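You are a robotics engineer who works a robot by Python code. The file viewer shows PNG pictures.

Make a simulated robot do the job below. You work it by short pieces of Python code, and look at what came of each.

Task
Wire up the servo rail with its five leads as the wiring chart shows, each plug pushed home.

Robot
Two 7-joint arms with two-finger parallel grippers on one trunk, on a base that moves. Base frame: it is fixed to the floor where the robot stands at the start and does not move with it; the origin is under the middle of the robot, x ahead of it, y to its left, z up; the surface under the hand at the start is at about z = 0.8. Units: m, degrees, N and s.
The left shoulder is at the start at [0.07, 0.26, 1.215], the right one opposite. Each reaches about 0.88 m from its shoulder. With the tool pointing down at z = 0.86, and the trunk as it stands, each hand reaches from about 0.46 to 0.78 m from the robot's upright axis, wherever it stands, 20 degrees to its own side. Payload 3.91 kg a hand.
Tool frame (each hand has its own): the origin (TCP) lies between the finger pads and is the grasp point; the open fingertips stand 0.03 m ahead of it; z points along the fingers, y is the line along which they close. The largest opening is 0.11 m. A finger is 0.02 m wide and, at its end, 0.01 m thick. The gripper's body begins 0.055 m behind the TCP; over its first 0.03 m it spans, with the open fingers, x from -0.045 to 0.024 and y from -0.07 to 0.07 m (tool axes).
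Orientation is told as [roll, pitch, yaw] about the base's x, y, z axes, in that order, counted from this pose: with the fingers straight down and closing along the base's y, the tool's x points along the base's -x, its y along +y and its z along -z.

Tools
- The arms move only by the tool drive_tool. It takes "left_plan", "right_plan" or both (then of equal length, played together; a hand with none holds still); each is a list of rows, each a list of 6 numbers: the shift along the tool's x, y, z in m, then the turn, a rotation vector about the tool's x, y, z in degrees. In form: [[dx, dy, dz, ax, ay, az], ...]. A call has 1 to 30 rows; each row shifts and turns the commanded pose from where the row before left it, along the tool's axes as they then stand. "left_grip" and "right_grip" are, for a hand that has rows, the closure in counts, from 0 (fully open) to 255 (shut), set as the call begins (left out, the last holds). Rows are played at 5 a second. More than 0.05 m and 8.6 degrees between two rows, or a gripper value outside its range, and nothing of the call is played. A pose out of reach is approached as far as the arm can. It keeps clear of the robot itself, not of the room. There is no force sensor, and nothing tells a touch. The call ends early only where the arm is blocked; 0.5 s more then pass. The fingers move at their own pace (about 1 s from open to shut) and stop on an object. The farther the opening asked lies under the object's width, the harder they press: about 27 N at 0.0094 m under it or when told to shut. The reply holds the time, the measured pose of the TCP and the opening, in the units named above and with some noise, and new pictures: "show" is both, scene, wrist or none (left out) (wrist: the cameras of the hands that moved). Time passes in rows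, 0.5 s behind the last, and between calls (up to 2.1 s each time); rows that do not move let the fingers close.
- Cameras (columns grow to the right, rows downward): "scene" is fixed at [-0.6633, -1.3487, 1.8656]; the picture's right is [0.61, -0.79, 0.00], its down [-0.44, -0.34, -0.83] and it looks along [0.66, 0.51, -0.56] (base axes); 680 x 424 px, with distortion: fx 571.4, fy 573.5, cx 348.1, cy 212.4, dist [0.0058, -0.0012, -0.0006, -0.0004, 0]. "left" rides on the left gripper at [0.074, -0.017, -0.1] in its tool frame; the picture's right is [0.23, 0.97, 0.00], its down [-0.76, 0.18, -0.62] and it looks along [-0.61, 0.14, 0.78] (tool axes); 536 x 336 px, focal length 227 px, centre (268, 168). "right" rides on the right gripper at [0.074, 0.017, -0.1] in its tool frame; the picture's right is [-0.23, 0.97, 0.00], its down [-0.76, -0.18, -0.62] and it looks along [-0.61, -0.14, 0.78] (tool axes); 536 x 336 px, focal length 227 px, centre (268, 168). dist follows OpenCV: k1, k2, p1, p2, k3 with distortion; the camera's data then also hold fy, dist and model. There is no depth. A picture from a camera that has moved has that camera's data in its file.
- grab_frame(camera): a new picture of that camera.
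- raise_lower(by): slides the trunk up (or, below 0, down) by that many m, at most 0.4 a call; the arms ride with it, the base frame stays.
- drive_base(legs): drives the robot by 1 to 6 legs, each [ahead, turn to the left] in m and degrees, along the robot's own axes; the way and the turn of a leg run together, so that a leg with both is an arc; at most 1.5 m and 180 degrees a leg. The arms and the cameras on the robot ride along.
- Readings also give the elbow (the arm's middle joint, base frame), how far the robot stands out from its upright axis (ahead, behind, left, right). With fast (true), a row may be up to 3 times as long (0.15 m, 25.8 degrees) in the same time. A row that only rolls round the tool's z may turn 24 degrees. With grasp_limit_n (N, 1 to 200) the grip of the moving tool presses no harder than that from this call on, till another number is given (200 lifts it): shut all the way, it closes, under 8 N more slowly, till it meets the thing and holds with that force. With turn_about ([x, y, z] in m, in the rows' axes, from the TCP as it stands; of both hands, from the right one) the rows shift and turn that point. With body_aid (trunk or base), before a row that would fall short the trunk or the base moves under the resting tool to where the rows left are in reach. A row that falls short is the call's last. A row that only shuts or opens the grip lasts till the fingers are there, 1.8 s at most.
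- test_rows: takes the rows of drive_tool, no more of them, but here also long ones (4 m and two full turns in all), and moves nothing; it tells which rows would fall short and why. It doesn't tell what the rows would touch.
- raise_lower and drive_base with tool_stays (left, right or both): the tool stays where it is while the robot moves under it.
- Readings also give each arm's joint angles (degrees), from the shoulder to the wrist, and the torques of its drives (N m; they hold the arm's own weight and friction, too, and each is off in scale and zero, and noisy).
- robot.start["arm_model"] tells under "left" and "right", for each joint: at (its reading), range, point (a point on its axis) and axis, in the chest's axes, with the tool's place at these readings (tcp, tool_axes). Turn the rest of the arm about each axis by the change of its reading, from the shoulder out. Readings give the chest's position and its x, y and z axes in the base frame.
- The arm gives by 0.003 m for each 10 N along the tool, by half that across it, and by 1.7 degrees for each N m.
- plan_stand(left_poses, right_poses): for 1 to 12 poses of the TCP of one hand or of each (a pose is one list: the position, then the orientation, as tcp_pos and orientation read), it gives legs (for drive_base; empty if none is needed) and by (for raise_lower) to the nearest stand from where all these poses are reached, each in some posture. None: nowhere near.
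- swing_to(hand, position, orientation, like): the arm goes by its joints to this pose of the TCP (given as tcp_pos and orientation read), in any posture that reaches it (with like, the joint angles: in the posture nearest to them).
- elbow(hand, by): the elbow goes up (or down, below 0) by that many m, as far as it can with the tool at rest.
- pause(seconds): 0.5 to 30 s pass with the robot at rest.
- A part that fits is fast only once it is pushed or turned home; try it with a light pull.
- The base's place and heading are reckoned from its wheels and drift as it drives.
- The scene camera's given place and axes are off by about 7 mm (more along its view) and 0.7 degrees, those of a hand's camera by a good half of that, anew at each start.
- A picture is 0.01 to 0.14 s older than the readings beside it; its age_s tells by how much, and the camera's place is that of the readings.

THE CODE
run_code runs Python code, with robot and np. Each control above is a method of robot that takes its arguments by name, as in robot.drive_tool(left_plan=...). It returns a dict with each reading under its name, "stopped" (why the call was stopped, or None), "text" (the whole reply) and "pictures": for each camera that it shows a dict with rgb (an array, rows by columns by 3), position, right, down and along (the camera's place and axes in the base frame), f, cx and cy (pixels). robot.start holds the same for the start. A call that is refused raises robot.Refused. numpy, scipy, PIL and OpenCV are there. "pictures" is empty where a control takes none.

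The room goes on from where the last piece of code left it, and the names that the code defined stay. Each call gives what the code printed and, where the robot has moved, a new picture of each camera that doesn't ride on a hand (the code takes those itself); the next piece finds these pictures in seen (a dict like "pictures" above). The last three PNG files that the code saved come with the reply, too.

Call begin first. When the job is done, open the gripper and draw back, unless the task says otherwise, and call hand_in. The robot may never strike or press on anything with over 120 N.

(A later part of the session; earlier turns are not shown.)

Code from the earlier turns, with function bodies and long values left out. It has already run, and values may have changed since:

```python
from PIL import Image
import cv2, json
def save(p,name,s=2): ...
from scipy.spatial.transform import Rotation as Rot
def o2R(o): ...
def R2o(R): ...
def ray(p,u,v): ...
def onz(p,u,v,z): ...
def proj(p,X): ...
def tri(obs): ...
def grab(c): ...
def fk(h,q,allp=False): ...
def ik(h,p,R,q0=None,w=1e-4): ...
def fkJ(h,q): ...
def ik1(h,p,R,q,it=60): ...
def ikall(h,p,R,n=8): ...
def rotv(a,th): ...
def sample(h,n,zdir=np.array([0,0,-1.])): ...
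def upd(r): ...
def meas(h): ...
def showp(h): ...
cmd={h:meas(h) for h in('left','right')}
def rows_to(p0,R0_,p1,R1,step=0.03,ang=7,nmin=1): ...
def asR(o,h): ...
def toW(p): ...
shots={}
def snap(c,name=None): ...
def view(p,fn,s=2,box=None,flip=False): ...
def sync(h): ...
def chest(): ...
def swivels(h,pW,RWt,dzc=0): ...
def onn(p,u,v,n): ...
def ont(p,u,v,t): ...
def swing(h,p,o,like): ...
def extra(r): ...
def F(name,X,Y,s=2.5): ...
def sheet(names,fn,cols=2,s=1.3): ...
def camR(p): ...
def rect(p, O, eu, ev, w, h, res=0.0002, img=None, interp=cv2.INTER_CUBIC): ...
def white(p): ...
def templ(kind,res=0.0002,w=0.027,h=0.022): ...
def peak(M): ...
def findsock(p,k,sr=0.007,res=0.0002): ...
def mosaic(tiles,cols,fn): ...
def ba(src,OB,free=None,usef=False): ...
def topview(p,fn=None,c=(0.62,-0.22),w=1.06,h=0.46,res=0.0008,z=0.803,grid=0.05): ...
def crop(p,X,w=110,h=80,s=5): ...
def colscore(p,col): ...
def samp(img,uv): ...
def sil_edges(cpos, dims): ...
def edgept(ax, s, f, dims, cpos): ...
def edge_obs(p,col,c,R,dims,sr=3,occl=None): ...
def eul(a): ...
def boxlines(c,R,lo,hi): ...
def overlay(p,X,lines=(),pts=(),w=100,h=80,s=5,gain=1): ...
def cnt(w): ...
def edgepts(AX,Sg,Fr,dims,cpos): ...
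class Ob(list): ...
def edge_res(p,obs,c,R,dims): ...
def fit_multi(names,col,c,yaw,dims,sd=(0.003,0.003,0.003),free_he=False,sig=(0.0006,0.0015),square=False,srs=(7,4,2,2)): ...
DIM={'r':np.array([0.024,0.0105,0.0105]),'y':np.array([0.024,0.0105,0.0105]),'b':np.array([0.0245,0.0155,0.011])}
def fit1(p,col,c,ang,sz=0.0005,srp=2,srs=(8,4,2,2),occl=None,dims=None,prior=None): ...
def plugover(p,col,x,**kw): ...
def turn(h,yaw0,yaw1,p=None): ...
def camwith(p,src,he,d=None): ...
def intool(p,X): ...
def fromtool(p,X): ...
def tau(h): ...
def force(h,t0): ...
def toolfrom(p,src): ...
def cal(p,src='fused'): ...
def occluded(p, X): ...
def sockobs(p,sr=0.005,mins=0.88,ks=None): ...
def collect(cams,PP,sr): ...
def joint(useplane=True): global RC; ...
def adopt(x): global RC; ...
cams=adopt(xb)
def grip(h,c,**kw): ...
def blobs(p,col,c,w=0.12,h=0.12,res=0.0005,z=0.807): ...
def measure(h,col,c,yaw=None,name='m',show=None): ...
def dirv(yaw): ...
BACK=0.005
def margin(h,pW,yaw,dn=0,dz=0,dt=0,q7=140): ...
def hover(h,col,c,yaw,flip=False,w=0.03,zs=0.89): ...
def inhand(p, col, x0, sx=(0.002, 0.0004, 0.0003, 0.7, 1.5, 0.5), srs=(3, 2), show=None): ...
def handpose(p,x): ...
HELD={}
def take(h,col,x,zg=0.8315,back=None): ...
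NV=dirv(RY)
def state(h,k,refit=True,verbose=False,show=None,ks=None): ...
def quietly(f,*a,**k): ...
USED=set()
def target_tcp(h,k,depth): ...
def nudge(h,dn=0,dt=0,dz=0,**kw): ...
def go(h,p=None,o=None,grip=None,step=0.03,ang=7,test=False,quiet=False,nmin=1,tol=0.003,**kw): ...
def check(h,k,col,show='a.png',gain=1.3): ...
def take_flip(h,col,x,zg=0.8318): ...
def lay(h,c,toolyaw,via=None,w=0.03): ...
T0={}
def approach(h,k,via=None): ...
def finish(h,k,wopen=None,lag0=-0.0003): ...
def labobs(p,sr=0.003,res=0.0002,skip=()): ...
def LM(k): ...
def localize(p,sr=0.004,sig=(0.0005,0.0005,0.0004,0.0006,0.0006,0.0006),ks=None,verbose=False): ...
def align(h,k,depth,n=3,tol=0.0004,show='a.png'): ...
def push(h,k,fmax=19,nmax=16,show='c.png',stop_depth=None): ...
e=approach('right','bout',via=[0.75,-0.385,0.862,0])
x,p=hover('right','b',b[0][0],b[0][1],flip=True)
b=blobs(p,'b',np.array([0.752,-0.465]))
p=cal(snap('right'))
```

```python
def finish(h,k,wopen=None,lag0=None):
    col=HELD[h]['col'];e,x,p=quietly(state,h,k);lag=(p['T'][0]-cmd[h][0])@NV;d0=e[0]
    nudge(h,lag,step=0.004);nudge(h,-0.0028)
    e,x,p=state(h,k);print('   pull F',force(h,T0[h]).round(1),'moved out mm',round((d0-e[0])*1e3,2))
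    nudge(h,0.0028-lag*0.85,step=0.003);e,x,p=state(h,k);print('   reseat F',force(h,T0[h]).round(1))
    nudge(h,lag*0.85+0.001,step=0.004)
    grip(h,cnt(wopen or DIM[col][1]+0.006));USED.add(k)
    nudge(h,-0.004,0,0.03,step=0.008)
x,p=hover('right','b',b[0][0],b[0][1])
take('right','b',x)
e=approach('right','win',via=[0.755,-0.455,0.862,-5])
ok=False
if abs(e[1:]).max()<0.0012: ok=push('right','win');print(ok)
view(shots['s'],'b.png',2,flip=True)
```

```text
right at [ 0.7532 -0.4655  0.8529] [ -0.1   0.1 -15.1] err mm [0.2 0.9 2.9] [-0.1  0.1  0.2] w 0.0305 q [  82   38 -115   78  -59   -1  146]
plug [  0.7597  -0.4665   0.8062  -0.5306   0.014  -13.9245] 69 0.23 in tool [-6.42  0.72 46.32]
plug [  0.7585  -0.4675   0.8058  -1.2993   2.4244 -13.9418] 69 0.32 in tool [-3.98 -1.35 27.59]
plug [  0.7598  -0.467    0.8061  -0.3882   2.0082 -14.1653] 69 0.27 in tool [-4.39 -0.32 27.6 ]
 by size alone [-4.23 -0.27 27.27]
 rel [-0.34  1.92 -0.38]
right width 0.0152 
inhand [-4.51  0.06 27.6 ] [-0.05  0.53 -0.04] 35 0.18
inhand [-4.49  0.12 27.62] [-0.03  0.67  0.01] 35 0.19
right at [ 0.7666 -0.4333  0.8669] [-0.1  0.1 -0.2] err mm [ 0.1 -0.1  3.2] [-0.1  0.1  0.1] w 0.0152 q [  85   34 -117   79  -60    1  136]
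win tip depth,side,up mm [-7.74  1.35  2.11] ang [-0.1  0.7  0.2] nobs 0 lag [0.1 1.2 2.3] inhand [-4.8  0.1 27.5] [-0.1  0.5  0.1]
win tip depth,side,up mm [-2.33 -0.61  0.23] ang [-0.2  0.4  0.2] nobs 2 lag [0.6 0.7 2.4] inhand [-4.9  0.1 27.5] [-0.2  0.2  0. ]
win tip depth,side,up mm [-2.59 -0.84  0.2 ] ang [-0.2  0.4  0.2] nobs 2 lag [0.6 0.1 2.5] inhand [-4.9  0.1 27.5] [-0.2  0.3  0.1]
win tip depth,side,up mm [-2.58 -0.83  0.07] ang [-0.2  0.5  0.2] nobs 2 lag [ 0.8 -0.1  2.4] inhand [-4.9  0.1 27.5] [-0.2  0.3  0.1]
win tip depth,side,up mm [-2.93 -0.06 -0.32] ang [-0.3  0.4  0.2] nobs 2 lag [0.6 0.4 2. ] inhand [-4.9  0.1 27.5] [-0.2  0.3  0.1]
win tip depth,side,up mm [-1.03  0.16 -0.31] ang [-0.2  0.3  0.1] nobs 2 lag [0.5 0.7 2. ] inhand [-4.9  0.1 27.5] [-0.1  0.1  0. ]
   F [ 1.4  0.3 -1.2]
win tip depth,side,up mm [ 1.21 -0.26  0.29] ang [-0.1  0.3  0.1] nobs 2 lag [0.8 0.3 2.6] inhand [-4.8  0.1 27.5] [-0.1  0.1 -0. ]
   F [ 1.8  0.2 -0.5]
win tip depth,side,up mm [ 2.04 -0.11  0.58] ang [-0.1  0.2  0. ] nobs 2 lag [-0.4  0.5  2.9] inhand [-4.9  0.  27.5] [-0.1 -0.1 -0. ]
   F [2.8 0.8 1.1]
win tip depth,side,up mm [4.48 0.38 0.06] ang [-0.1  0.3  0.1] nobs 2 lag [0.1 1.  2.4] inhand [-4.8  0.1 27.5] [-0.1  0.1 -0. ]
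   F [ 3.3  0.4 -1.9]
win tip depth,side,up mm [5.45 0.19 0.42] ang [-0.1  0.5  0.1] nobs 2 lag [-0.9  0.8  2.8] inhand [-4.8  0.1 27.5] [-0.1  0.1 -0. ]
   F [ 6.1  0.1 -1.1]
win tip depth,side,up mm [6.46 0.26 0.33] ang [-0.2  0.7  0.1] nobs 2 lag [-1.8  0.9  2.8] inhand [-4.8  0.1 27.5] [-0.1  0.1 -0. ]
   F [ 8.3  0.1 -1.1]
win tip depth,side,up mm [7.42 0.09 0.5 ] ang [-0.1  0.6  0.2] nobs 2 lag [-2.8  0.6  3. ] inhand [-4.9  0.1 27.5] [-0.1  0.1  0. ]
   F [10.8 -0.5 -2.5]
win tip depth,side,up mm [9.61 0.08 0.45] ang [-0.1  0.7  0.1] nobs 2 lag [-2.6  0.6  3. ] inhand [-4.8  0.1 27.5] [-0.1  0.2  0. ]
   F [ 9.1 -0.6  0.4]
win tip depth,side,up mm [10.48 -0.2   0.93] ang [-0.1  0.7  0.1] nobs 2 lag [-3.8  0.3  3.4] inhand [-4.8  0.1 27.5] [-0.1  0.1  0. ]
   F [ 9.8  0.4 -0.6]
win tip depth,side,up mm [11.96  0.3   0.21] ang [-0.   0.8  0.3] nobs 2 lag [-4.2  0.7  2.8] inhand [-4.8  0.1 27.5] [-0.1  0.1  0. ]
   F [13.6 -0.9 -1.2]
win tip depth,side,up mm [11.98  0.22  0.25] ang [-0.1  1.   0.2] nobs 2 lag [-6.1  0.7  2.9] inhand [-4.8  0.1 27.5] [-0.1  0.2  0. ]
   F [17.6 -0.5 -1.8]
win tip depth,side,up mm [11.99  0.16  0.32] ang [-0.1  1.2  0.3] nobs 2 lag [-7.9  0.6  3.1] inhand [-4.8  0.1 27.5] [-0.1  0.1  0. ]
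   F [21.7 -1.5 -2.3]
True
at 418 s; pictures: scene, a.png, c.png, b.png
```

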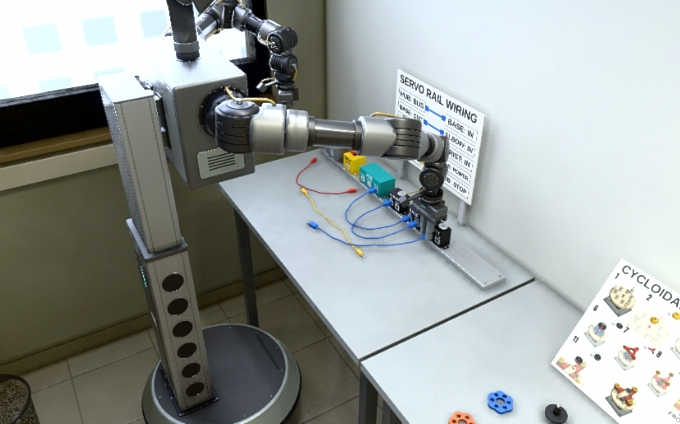

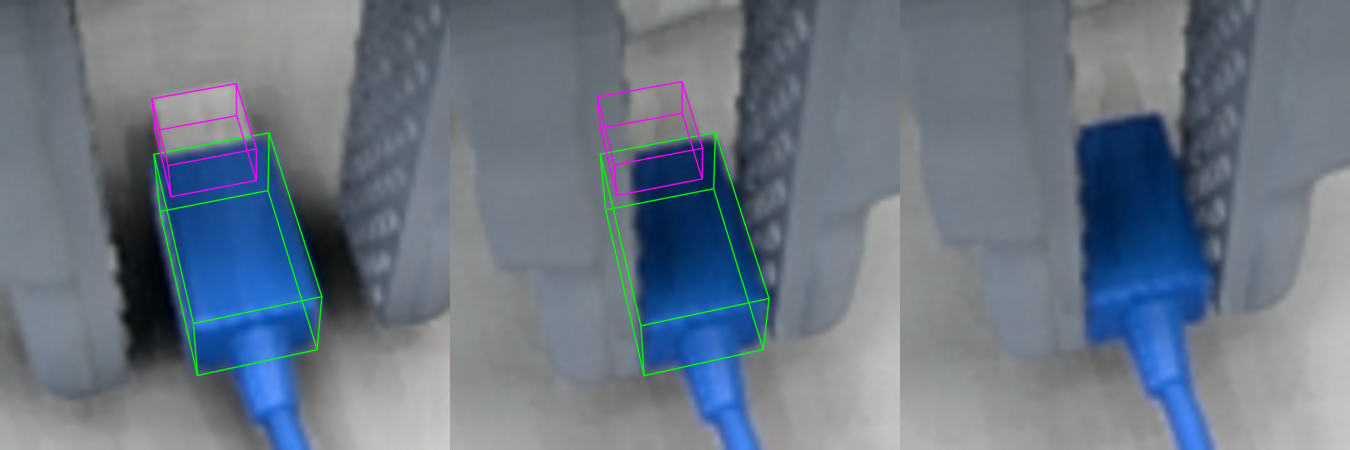

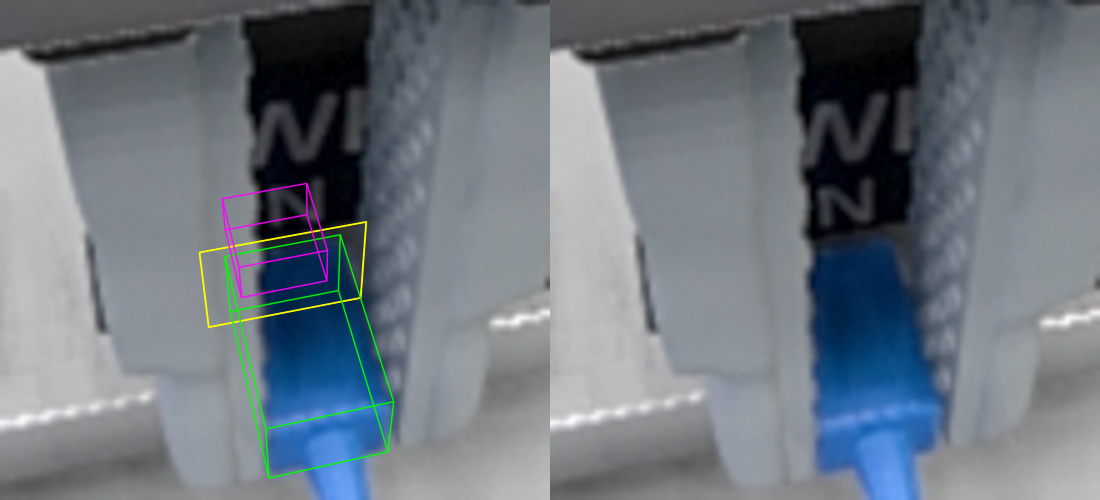

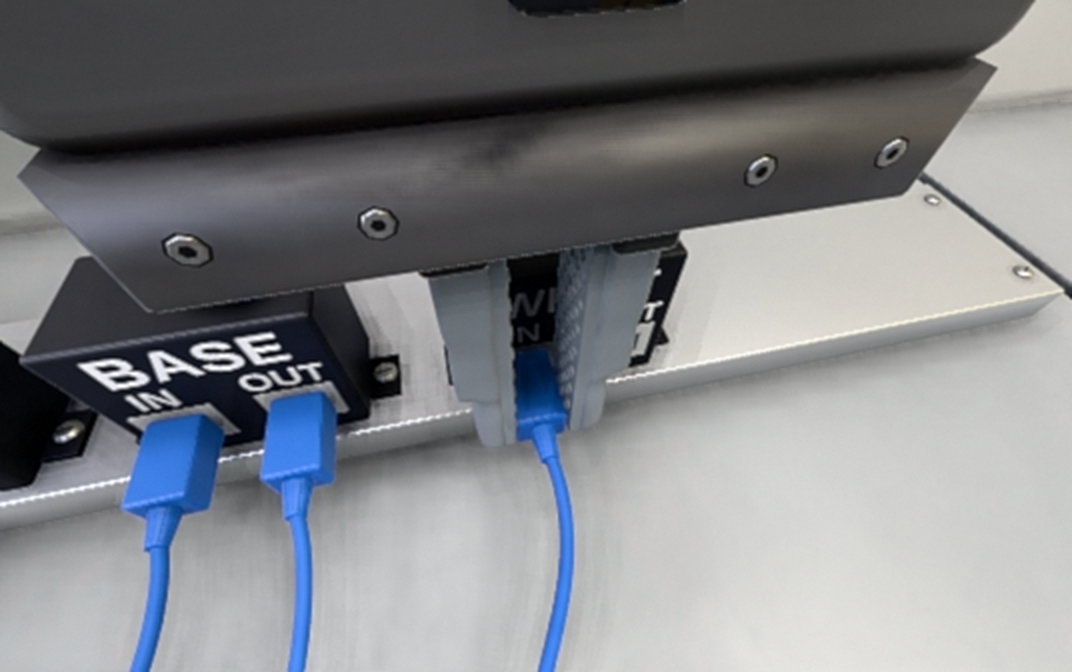

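```python
cmd['right']=(cmd['right'][0]+[0.0005,0.0005,0.0023],cmd['right'][1])
finish('right','win')
go('right',[0.80,-0.43,0.90],[0,0,10],grip=cnt(0.09),quiet=True)
check('right','win','b','c.png')
go('right',[0.76,-0.40,0.94],[0,0,30],quiet=True)
go('right',[0.58,-0.21,0.94],[0,0,90],quiet=True)
p=cal(snap('right'));b=blobs(p,'b',np.array([0.565,-0.17]));print(b);view(p,'b.png',2,flip=True)
def hover(h,col,c,yaw,flip=False,w=0.03,zs=0.89):
    ty=yaw+(180 if flip else 0);tp=np.r_[c[:2],0]-dirv(yaw)*(0 if flip else BACK)
    go(h,tp+[0,0,zs],[0,0,ty],quiet=True,grip=cnt(w),ang=8.5);l1=cal(snap(h))['T'][0]-cmd[h][0]
    go(h,tp+[0,0,0.85],None,quiet=True,step=0.02)
    x,p=measure(h,col,c,None,show='a.png');l2=p['T'][0]-cmd[h][0];print('lag',((l1+l2)*500).round(1))
    cmd[h]=(cmd[h][0]+0.8*(l1+l2)/2,cmd[h][1]);return x,p
```

```text
win tip depth,side,up mm [11.61 -0.07  0.68] ang [-0.1  0.2  0.2] nobs 2 lag [ 1.9 -0.   0.6] inhand [-4.7  0.1 27.5] [-0.1  0.2  0. ]
   pull F [-0.8  1.2  1.5] moved out mm 0.39
win tip depth,side,up mm [11.79 -0.01  0.51] ang [0.  1.1 0.3] nobs 2 lag [-7.4 -0.1  0.9] inhand [-4.8  0.1 27.5] [-0.1  0.1  0. ]
   reseat F [18.3 -1.1 -1.8]
right width 0.022 
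win body gap mm 0.24 side 0.19 [1.  0.  0.4] 69 0.24 nobs 4
[(array([ 0.5587, -0.1717]), np.float64(104.32406861589362))]
at 427 s; pictures: scene, c.png, b.png
```

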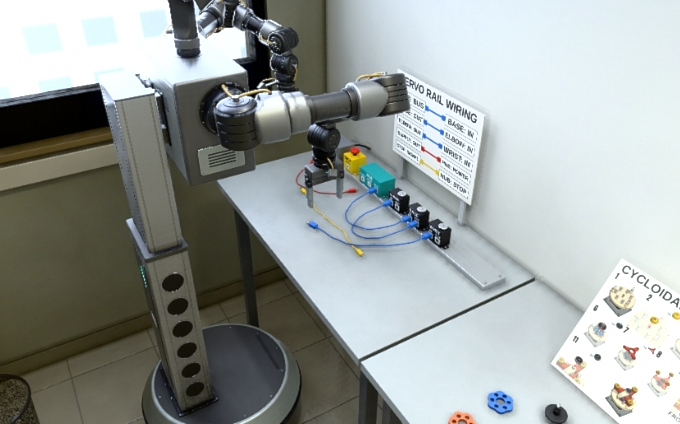

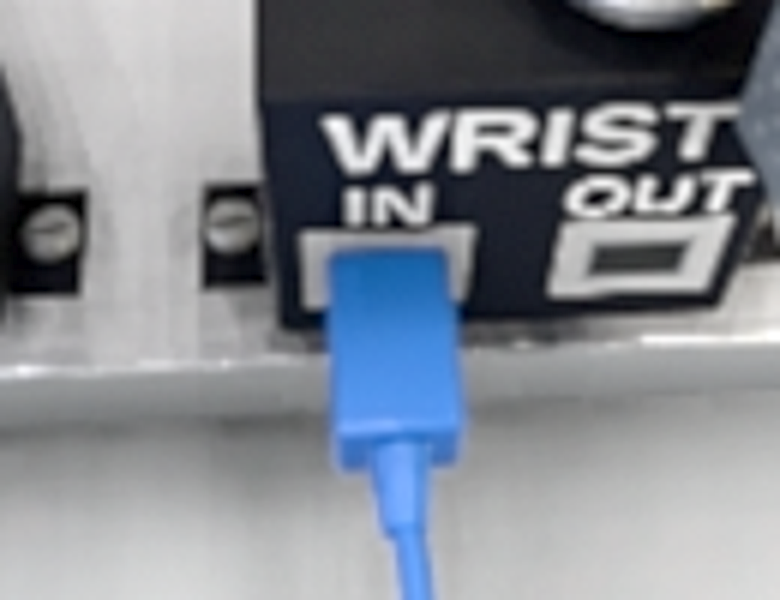

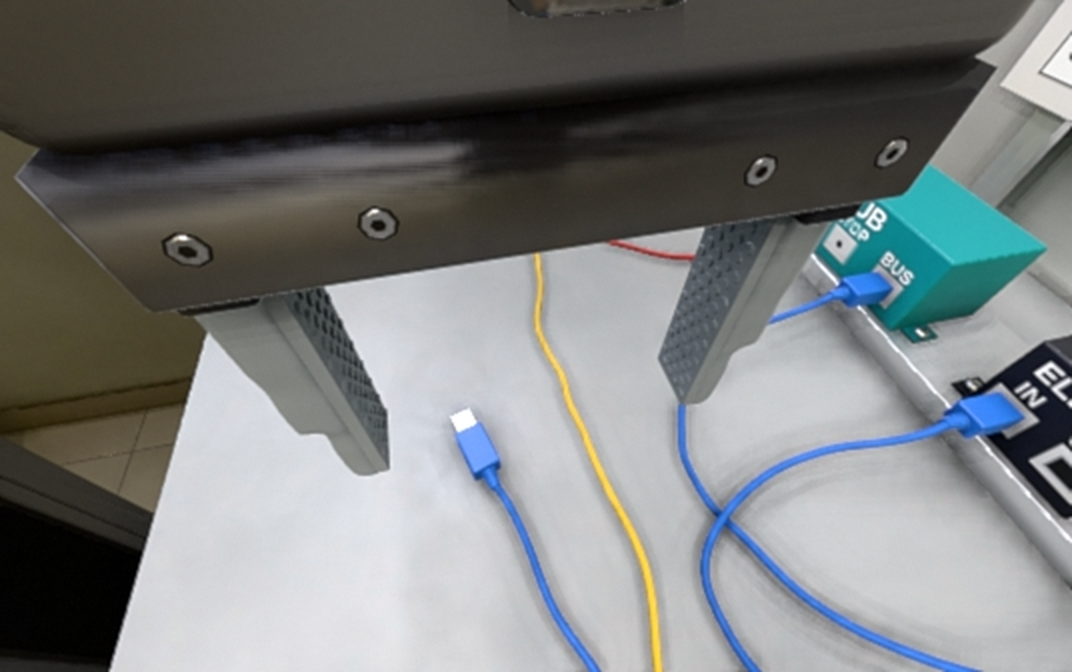

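```python
x,p=hover('right','b',b[0][0],b[0][1])
take('right','b',x)
go('right',[0.60,-0.205,0.91],[0,0,85],step=0.012,ang=5,quiet=True)
go('right',[0.68,-0.24,0.93],[0,0,40],step=0.012,ang=5,quiet=True)
e=approach('right','eout',via=[0.755,-0.26,0.895,6])
ok=False
if abs(e[1:]).max()<0.0012: ok=push('right','eout');print(ok)
view(shots['s'],'b.png',2,flip=True)
```

```text
plug [  0.5573  -0.1714   0.806   -0.2919   1.1086 105.637 ] 69 0.17 in tool [-6.47  0.06 44.  ]
lag [-1.2 -1.  -0.2]
plug [  0.5576  -0.1722   0.806   -0.7165   1.1814 105.6001] 69 0.2 in tool [-4.52  0.46 25.27]
 by size alone [-4.52  0.46 25.24]
 rel [-0.69  1.11 -0.04]
right width 0.0151 
inhand [-4.82 -0.02 25.25] [0.05 0.58 0.01] 35 0.18
inhand [-4.92 -0.05 25.28] [-0.    0.85  0.07] 35 0.21
eout tip depth,side,up mm [-6.88  0.88 -1.29] ang [-0.2  0.7  0.4] nobs 0 lag [ 1.   0.5 -1. ] inhand [-5.1  0.2 25.2] [-0.1  0.6  0.2]
eout tip depth,side,up mm [-3.33  0.24  1.61] ang [-0.1  0.3  0.4] nobs 2 lag [0.6 0.8 0.4] inhand [-5.2  0.1 25.2] [-0.2  0.1  0.1]
eout tip depth,side,up mm [-2.97  0.05  1.66] ang [-0.1  0.3  0.3] nobs 2 lag [0.7 0.7 1.2] inhand [-5.3  0.1 25.2] [-0.2  0.2  0.1]
eout tip depth,side,up mm [-2.87 -0.05  1.  ] ang [-0.1  0.4  0.3] nobs 2 lag [0.8 0.7 1.2] inhand [-5.2  0.1 25.2] [-0.2  0.3  0.1]
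eout tip depth,side,up mm [-2.37 -0.44  0.27] ang [-0.2  0.4  0.3] nobs 0 lag [1.4 0.3 0.7] inhand [-5.2  0.1 25.2] [-0.2  0.2  0.1]
eout tip depth,side,up mm [-0.78  0.7  -0.32] ang [-0.2  0.   0.2] nobs 3 lag [ 1.   1.5 -0.1] inhand [-5.2  0.  25.2] [-0.1 -0.1  0. ]
   F [-0.4 -0.  -0.2]
eout tip depth,side,up mm [ 0.56 -0.01  0.65] ang [-0.1  0.1  0.3] nobs 3 lag [0.3 0.8 0.9] inhand [-5.2  0.  25.2] [-0.1  0.   0. ]
   F [ 0.1 -0.8  0.9]
eout tip depth,side,up mm [ 1.6  -0.12  0.68] ang [-0.1 -0.   0.1] nobs 3 lag [-0.5  0.8  0.9] inhand [-5.1 -0.  25.2] [-0.1 -0.2 -0. ]
   F [ 3.5  1.6 -3.8]
eout tip depth,side,up mm [ 4.19 -0.17  0.74] ang [-0.1 -0.1  0.3] nobs 3 lag [-0.1  0.8  0.9] inhand [-5.2 -0.1 25.2] [-0.1 -0.2 -0. ]
   F [ 2.8  0.4 -1.9]
eout tip depth,side,up mm [ 5.01 -0.16  0.63] ang [-0.   0.2  0.2] nobs 3 lag [-1.2  0.7  1. ] inhand [-5.2 -0.  25.2] [-0.  0. -0.]
   F [ 5.   0.7 -3.6]
eout tip depth,side,up mm [ 5.92 -0.02  0.62] ang [-0.1  0.5  0.2] nobs 3 lag [-2.2  0.9  1.1] inhand [-5.3  0.  25.2] [-0.1  0.1  0. ]
   F [ 7.8  0.5 -3.7]
eout tip depth,side,up mm [7.22 0.02 0.57] ang [-0.2  0.7  0.2] nobs 3 lag [-2.9  0.9  1.1] inhand [-5.3  0.  25.2] [-0.1  0.2  0. ]
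   F [10.3  1.2 -3.7]
eout tip depth,side,up mm [7.48 0.03 0.68] ang [-0.2  0.7  0.3] nobs 3 lag [-4.5  0.9  1.2] inhand [-5.2  0.  25.2] [-0.1  0.1  0.1]
   F [12.3  1.6 -3.6]
eout tip depth,side,up mm [11.35 -0.04  0.66] ang [-0.2  0.7  0.3] nobs 4 lag [-2.6  0.8  1.2] inhand [-5.1  0.  25.2] [-0.1  0.1  0.1]
   F [ 9.   1.3 -1.6]
eout tip depth,side,up mm [11.46  0.06  0.71] ang [-0.2  0.7  0.2] nobs 4 lag [-4.5  1.   1.2] inhand [-5.1 -0.  25.1] [-0.1  0.   0. ]
   F [12.2  2.  -3.8]
eout tip depth,side,up mm [11.58  0.12  0.54] ang [-0.2  1.1  0.2] nobs 4 lag [-6.2  1.   1.3] inhand [-5.2  0.  25.2] [-0.   0.2  0. ]
   F [16.7  1.3 -3.4]
eout tip depth,side,up mm [11.71  0.16  0.59] ang [-0.2  1.3  0.3] nobs 4 lag [-8.1  1.   1.5] inhand [-5.2  0.  25.2] [-0.1  0.2  0. ]
   F [22.3  1.  -4. ]
True
at 447 s; pictures: scene, a.png, c.png, b.png
```

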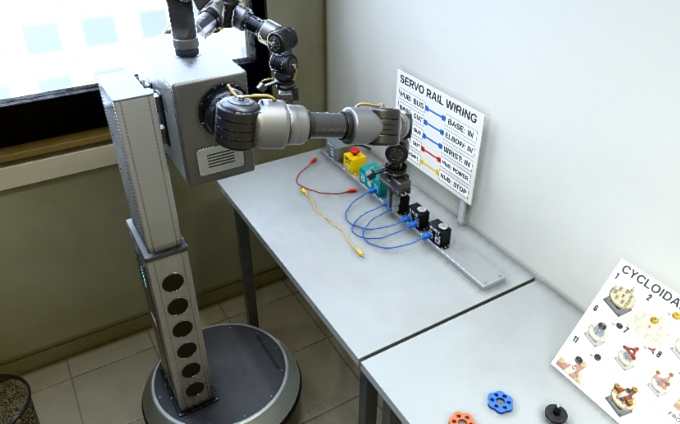

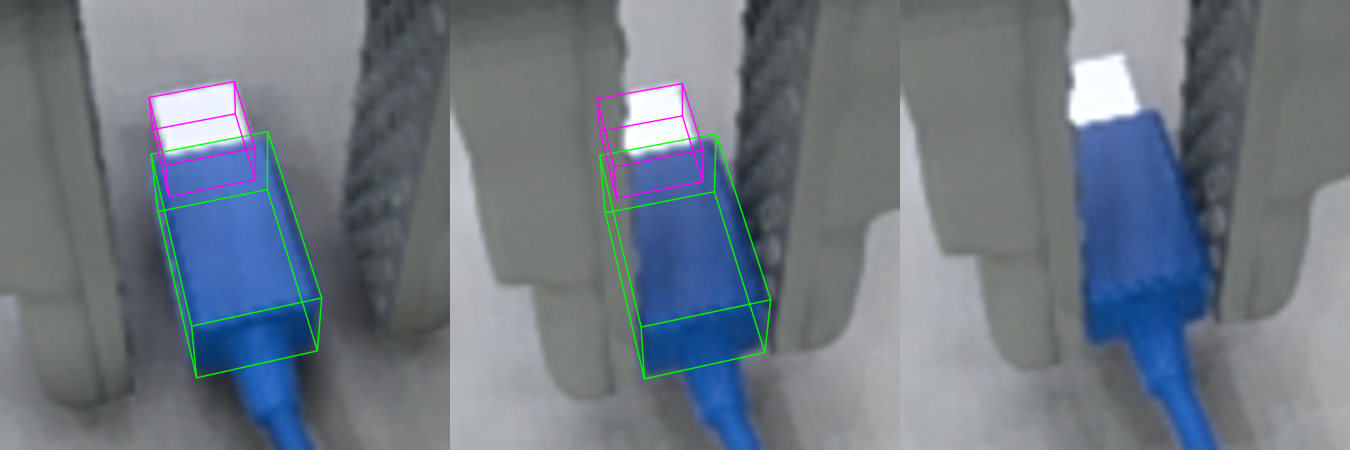

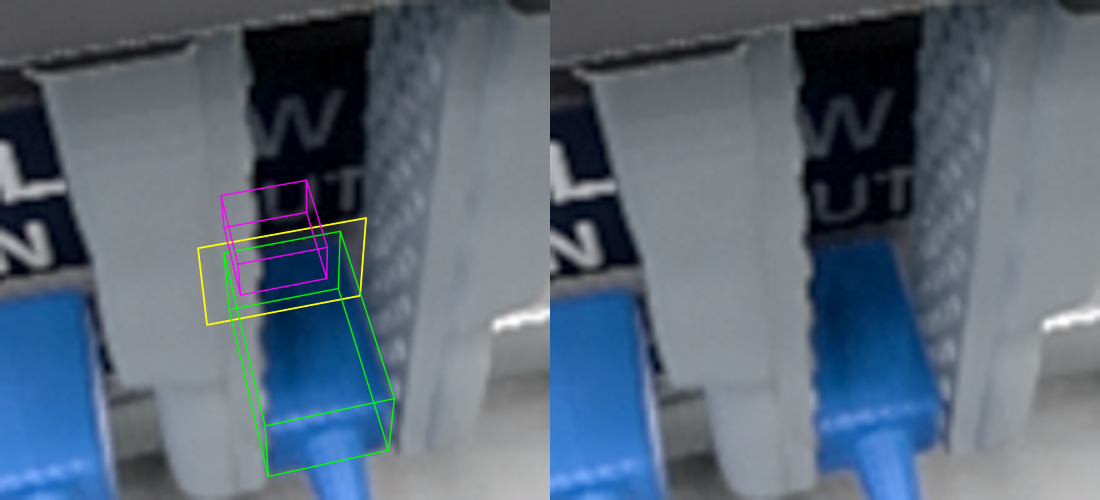

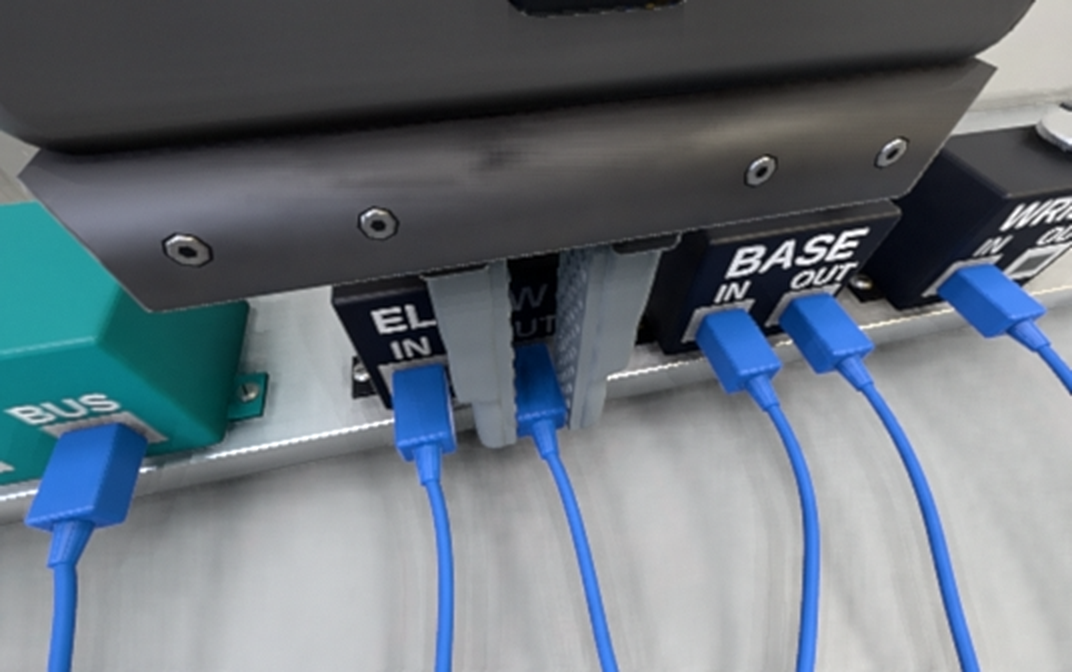

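```python
finish('right','eout')
go('right',[0.80,-0.25,0.90],[0,0,10],grip=cnt(0.09),quiet=True)
check('right','eout','b','c.png');check('right','ein','b',None)
go('right',[0.76,-0.30,0.95],[0,0,20],quiet=True)
go('right',[0.66,-0.48,1.02],[0,0,20],quiet=True)
tl=[]
for n in['l1','l3','l2','s2']:
    q=cams[n];ls=[]
    for z,c in((0.898,(0,255,0)),(0.906,(0,0,255))):
        P=[np.array([0.847+0.0155*np.cos(a),0.0536+0.0155*np.sin(a),z]) for a in np.linspace(0,2*np.pi,25)]
        ls+=[(P[i],P[i+1],c) for i in range(24)]
    ls+=[l+((255,0,255),) for l in boxlines(np.array([0.8233,0.0536,0.8]),np.eye(3),[0,-0.028,0.012],[0.05,0.028,0.075])]
    tl.append(overlay(q,[0.84,0.0536,0.87],ls,w=100,h=110,s=4))
mosaic(tl,4,'a.png')
```

```text
eout tip depth,side,up mm [11.57  0.    0.8 ] ang [-0.  -0.1  0.2] nobs 4 lag [2.2 0.8 1. ] inhand [-5.2 -0.  25.2] [-0.1  0.1  0. ]
   pull F [-2.  -0.7 -2.2] moved out mm 0.15
eout tip depth,side,up mm [11.55  0.18  0.49] ang [-0.1  1.2  0.2] nobs 4 lag [-7.   1.1  1.3] inhand [-5.1  0.  25.2] [-0.   0.3 -0. ]
   reseat F [16.7  1.2 -4.5]
right width 0.022 
eout body gap mm 0.31 side 0.04 [1.  0.  0.3] 69 0.24 nobs 6
ein body gap mm 0.31 side 0.23 [ 0.3 -0.  -0.8] 69 0.19 nobs 6
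at 457 s; pictures: scene, c.png, a.png
```

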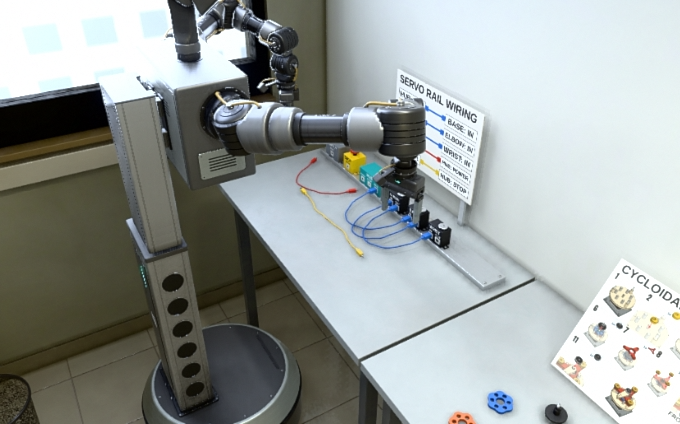

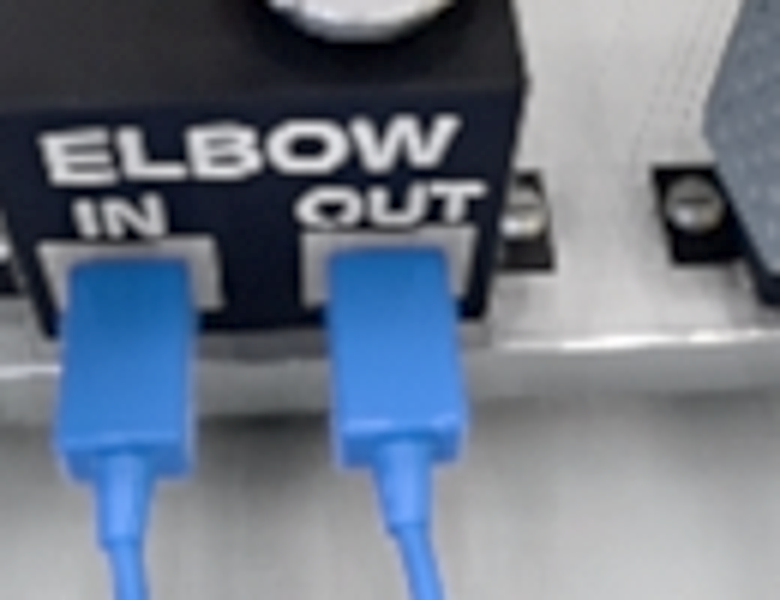

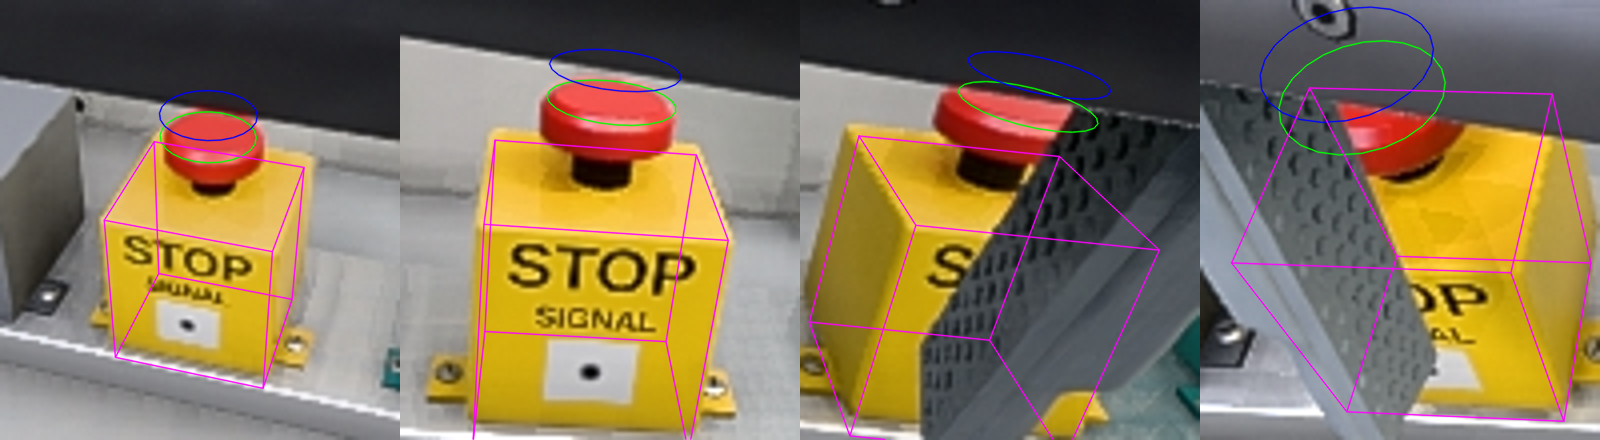

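```python
A=rect(cams['l2'],[0.8238,0.1686,0.86],[0,-1,0],[0,0,-1],0.12,0.08,0.0002).copy()
B=rect(cams['l4'],[0.8222,-0.091,0.86],[0,-1,0],[0,0,-1],0.16,0.08,0.0002).copy();A=np.hstack([A,B])
for z in np.arange(0.83,0.9,0.01):
    y=int((0.9-z)/0.0002);cv2.line(A,(0,y),(80,y),(255,0,255),1);cv2.line(A,(620,y),(700,y),(255,0,255),1);cv2.putText(A,'%.2f'%z,(2,y-2),0,0.4,(255,0,255),1)
Image.fromarray(A).save('c.png')
go('left',[0.75,0.20,0.92],[0,0,0],quiet=True,grip=cnt(0.05));showp('left')
p=cal(snap('left'));b=blobs(p,'r',np.array([0.765,0.205]));print(b);view(p,'b.png',2,flip=True)
print(go('left',[0.76,0.203,0.8315],[0,0,b[0][1]],test=True))
```

```text
left [0.75   0.1995 0.9199] [-0.5 -0.2 -0. ] w 0.0506 q [90.5, 35.8, -115.3, 91.1, -64.5, 0.1, 145.4]
[(array([0.7613, 0.2037]), np.float64(29.818614543751043))]
True
at 459 s; pictures: scene, c.png, b.png
```

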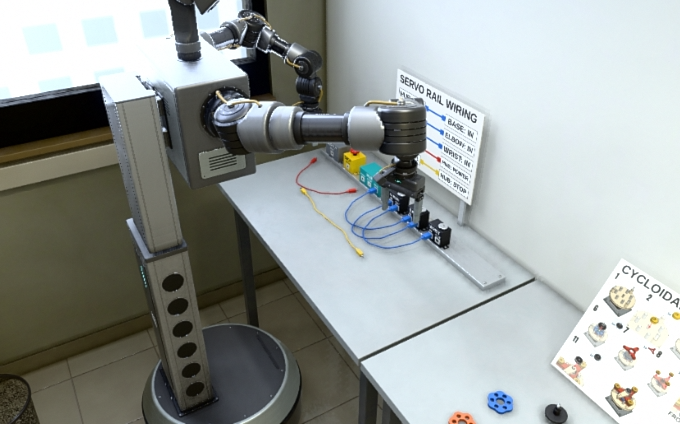

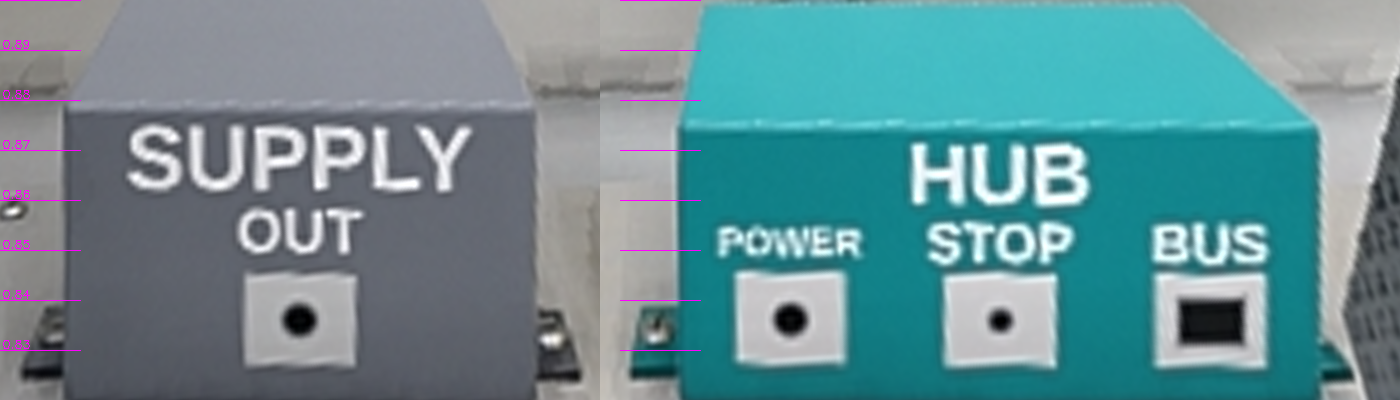

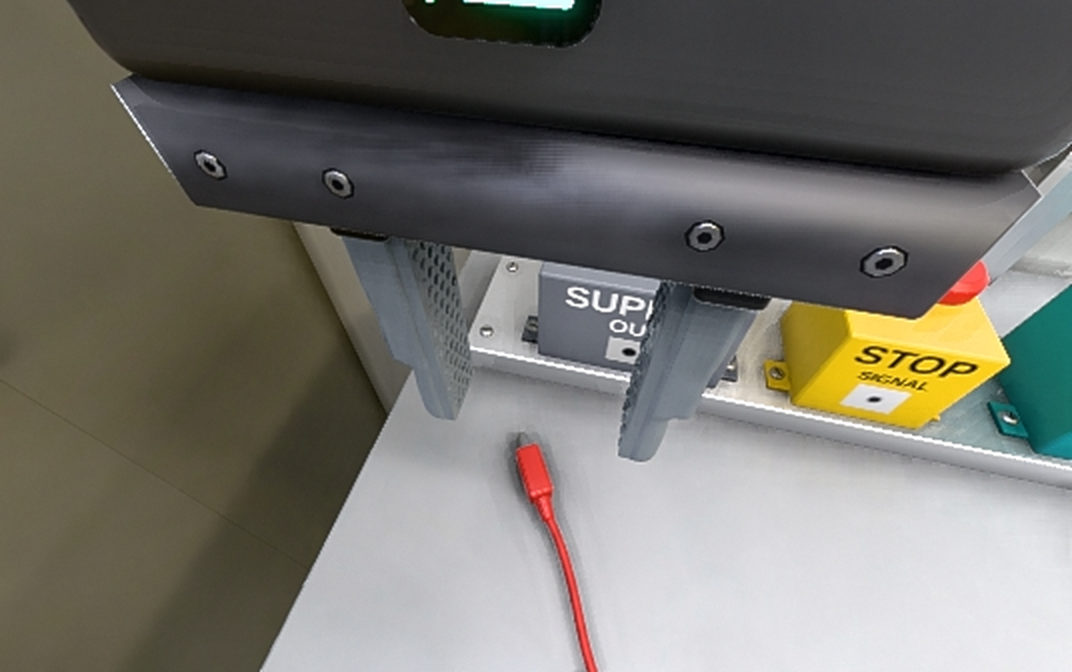

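```python
def hover(h,col,c,yaw,flip=False,w=0.03,zs=0.89):
    ty=yaw+(180 if flip else 0);tp=np.r_[c[:2],0]-dirv(yaw)*(0 if flip else BACK)
    go(h,tp+[0,0,zs],[0,0,ty],quiet=True,grip=cnt(w),ang=8.5);T1=cal(snap(h))['T'];l1=T1[0]-cmd[h][0]
    go(h,tp+[0,0,0.85],None,quiet=True,step=0.02)
    x,p=measure(h,col,c,None,show='a.png');l2=p['T'][0]-cmd[h][0]
    rv=sum(Rot.from_matrix(R@cmd[h][1].T).as_rotvec() for R in(T1[1],p['T'][1]))/2;print('lag',((l1+l2)*500).round(1),np.degrees(rv).round(2))
    cmd[h]=(cmd[h][0]+0.8*(l1+l2)/2,Rot.from_rotvec(0.8*rv).as_matrix()@cmd[h][1]);return x,p
x,p=hover('left','r',b[0][0],b[0][1]);showp('left')
take('left','r',x)
e=approach('left','sup',via=[0.755,0.19,0.862,15])
_=state('left','sup',verbose=True);view(shots['s'],'c.png',2,flip=True)
```

```text
plug [ 0.7634  0.2039  0.8055 -2.1149  0.2467 30.5243] 62 0.16 in tool [-6.81 -0.2  42.73]
lag [ 0.1 -0.7 -1.4] [-0.28  0.04 -0.03]
left [0.7574 0.2011 0.8478] [-0.3  0.2 29.8] w 0.0305 q [78.8, 33.5, -109.7, 79.8, -62.7, -4.6, 166.8]
plug [ 0.7638  0.2045  0.8057 -1.8662  0.1946 30.2713] 62 0.22 in tool [-4.86  1.07 26.  ]
plug [ 0.7624  0.2041  0.8056 -1.3725  1.0762 30.5159] 62 0.19 in tool [-4.94  0.2  25.75]
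 by size alone [-4.37  0.09 24.84]
 rel [-1.32  1.36  0.04]
left width 0.0109 
inhand [-4.3   0.02 25.8 ] [-0.12  0.52  0.12] 30 0.25
inhand [-4.17  0.01 25.8 ] [-0.09  0.62  0.09] 30 0.22
sup tip depth,side,up mm [-8.2  -0.59 -0.06] ang [0.2 0.6 0.3] nobs 1 lag [ 0.  -0.8  0.2] inhand [-3.9 -0.  25.8] [-0.   0.7  0.1]
sup tip depth,side,up mm [-2.67 -0.11  0.42] ang [0.2 0.4 0.4] nobs 2 lag [ 0.3 -1.   0.5] inhand [-4.   0.  25.8] [-0.   0.5  0.1]
sup tip depth,side,up mm [-2.51 -0.17  0.4 ] ang [0.2 0.4 0.4] nobs 2 lag [ 0.6 -1.1  0.7] inhand [-4.   0.1 25.8] [-0.   0.5  0.1]
[('stop', 0.97), ('Lstop', 0.9)] d [ 0.41 -0.18  0.32] [-0. -0.  0.] res [ 0.    0.01 -0.05  0.  ]
inhand [-4.02  0.05 25.78] [-0.04  0.47  0.13] 31 0.21
sup tip depth,side,up mm [-2.52 -0.17  0.4 ] ang [0.2 0.4 0.4] nobs 2 lag [ 0.6 -1.1  0.7] inhand [-4.   0.  25.8] [-0.   0.5  0.1]
at 469 s; pictures: scene, a.png, b.png, c.png
```

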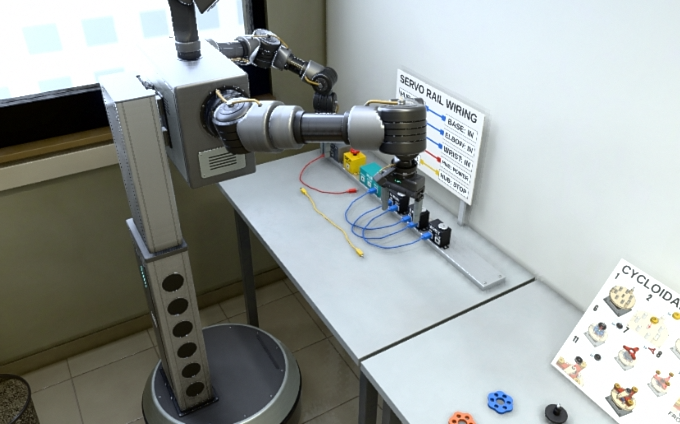

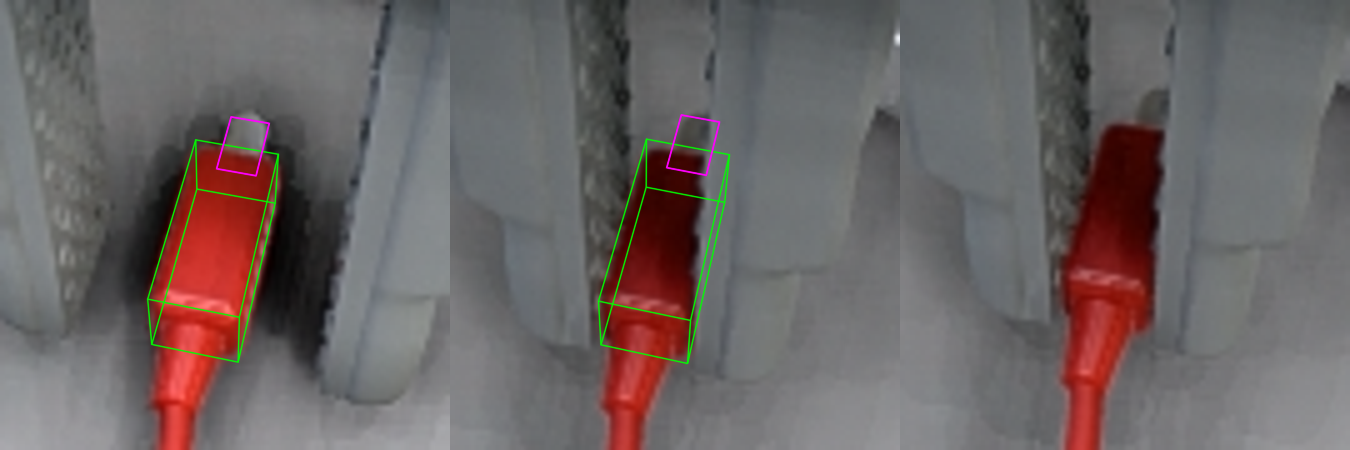

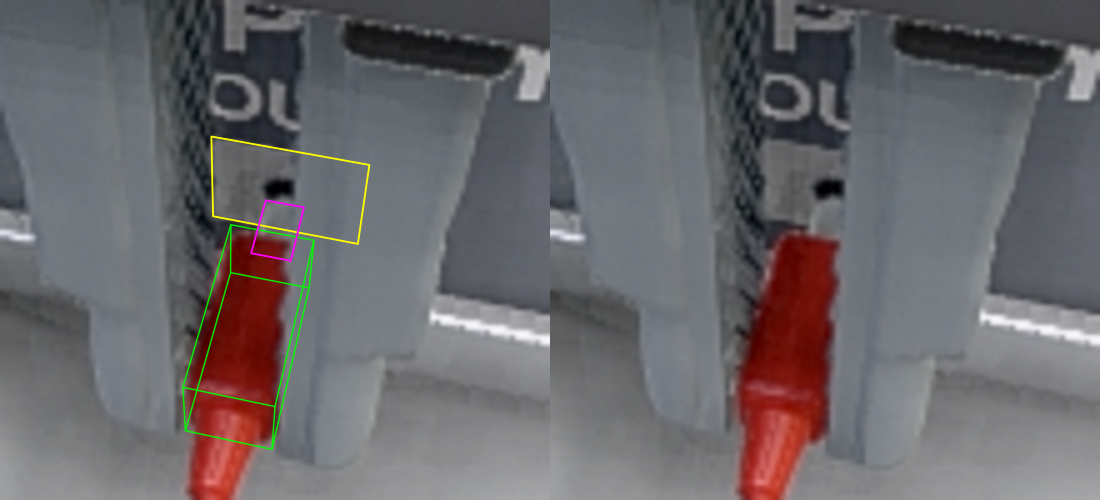

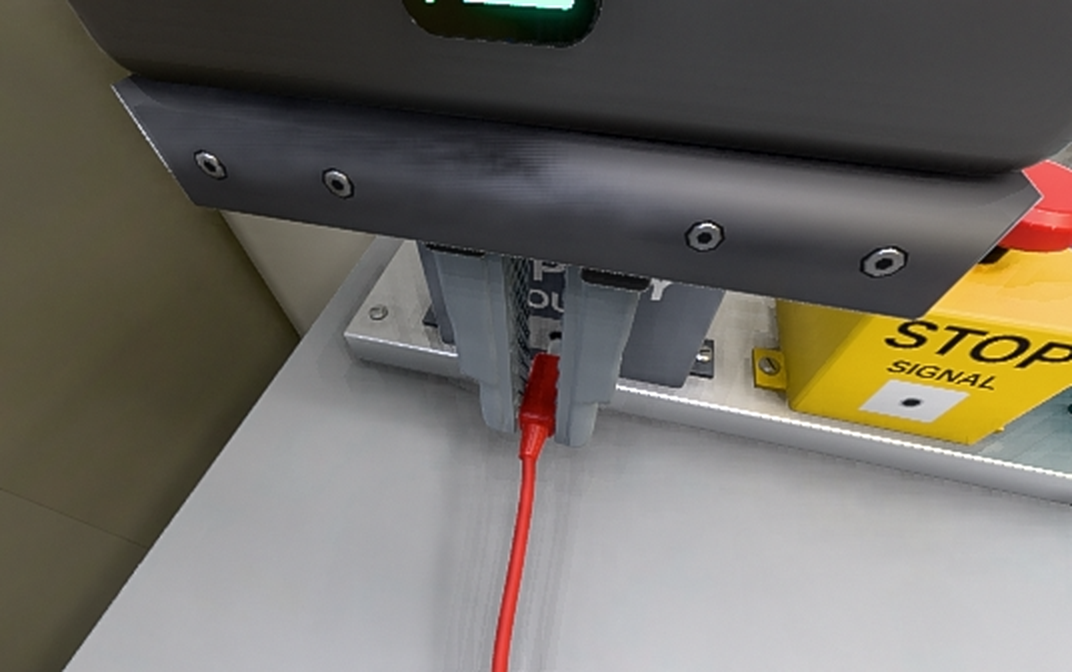

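```python
ok=push('left','sup');print(ok)
```

```text
sup tip depth,side,up mm [-1.11  0.07 -0.83] ang [0.2 0.5 0.4] nobs 2 lag [-0.  -0.9 -0.4] inhand [-4.1  0.  25.8] [-0.   0.5  0.1]
   F [ 0.3  0.1 -0.7]
sup tip depth,side,up mm [-0.07  0.19 -0.11] ang [0.1 0.6 0.4] nobs 2 lag [-1.  -0.8  0.4] inhand [-4.1  0.1 25.8] [-0.1  0.5  0.1]
   F [-0.1  0.5  1.8]
sup tip depth,side,up mm [1.89 0.31 0.08] ang [0.1 0.6 0.3] nobs 2 lag [-1.1 -0.7  0.6] inhand [-4.2  0.1 25.8] [-0.   0.4  0.1]
   F [3.  0.1 1.6]
sup tip depth,side,up mm [2.47 0.31 0.14] ang [0.2 0.7 0.3] nobs 2 lag [-2.5 -0.7  0.7] inhand [-4.2  0.1 25.8] [-0.   0.4  0.1]
   F [ 5.5 -0.4 -0.7]
sup tip depth,side,up mm [ 4.06  0.2  -0.03] ang [0.2 0.7 0.2] nobs 2 lag [-3.  -0.7  0.5] inhand [-4.3  0.1 25.8] [-0.1  0.4  0.1]
   F [ 8.   0.1 -2.1]
sup tip depth,side,up mm [4.77 0.23 0.09] ang [0.2 0.9 0.2] nobs 2 lag [-4.1 -0.7  0.7] inhand [-4.2  0.1 25.8] [-0.   0.4  0.1]
   F [9.9 0.9 1.4]
sup tip depth,side,up mm [ 7.24  0.01 -0.24] ang [0.3 0.9 0.2] nobs 2 lag [-3.7 -1.   0.4] inhand [-4.3  0.1 25.8] [-0.   0.4  0.1]
   F [8.  0.8 4. ]
sup tip depth,side,up mm [ 9.34  0.07 -0.29] ang [0.2 0.8 0.3] nobs 2 lag [-3.5 -0.9  0.3] inhand [-4.2  0.1 25.8] [-0.   0.4  0.1]
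   F [ 9.3  0.  -1.3]
sup tip depth,side,up mm [9.08 0.44 0.16] ang [0.1 1.1 0.2] nobs 2 lag [-5.7 -0.5  0.9] inhand [-4.2  0.1 25.8] [-0.   0.3  0.1]
   F [13.5  1.   2.7]
sup tip depth,side,up mm [ 9.67 -0.09 -0.47] ang [0.2 1.3 0.1] nobs 2 lag [-7.  -1.   0.3] inhand [-4.2  0.1 25.8] [-0.   0.4  0.1]
   F [17.8  1.9  5.2]
sup tip depth,side,up mm [ 9.28  0.3  -0.01] ang [0.2 1.3 0.2] nobs 2 lag [-9.4 -0.6  0.8] inhand [-4.2  0.1 25.8] [-0.   0.3  0.1]
   F [21.3  1.7  5.5]
True
at 474 s; pictures: scene, c.png
```

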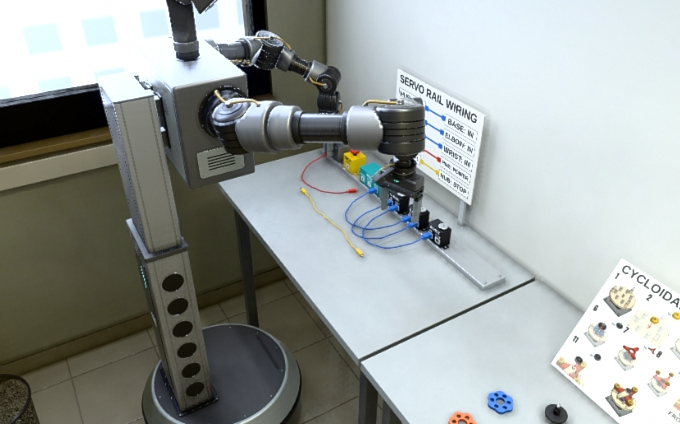

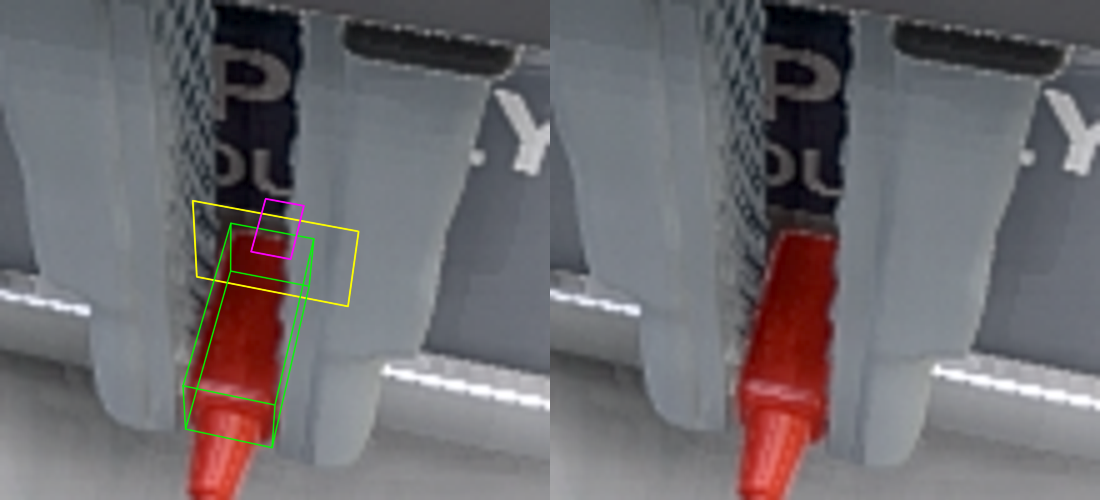

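```python
finish('left','sup')
go('left',[0.795,0.165,0.905],[0,0,-10],grip=cnt(0.08),quiet=True)
check('left','sup','r','c.png')
go('left',[0.75,0.14,0.94],[0,0,-15],quiet=True)
go('left',[0.755,-0.05,0.92],[0,0,-15],quiet=True,grip=cnt(0.05))
p=cal(snap('left'));b=blobs(p,'r',np.array([0.775,-0.057]));print(b);view(p,'b.png',2,flip=True)
```

```text
sup tip depth,side,up mm [ 9.37  0.06 -0.33] ang [0.1 0.2 0.4] nobs 2 lag [ 2.4 -1.   0. ] inhand [-4.3  0.1 25.8] [-0.   0.4  0.2]
   pull F [-2.5 -0.4  0.9] moved out mm -0.03
sup tip depth,side,up mm [9.22 0.3  0.1 ] ang [0.2 1.3 0.2] nobs 2 lag [-8.1 -0.7  0.9] inhand [-4.2  0.1 25.8] [-0.   0.4  0.1]
   reseat F [17.3  1.   4. ]
left width 0.0171 
sup body gap mm 0.55 side 0.02 [-0.6 -0.  -0.4] 62 0.18 nobs 1
[(array([ 0.7752, -0.0564]), np.float64(-18.949115311476767))]
at 484 s; pictures: scene, c.png, b.png
```

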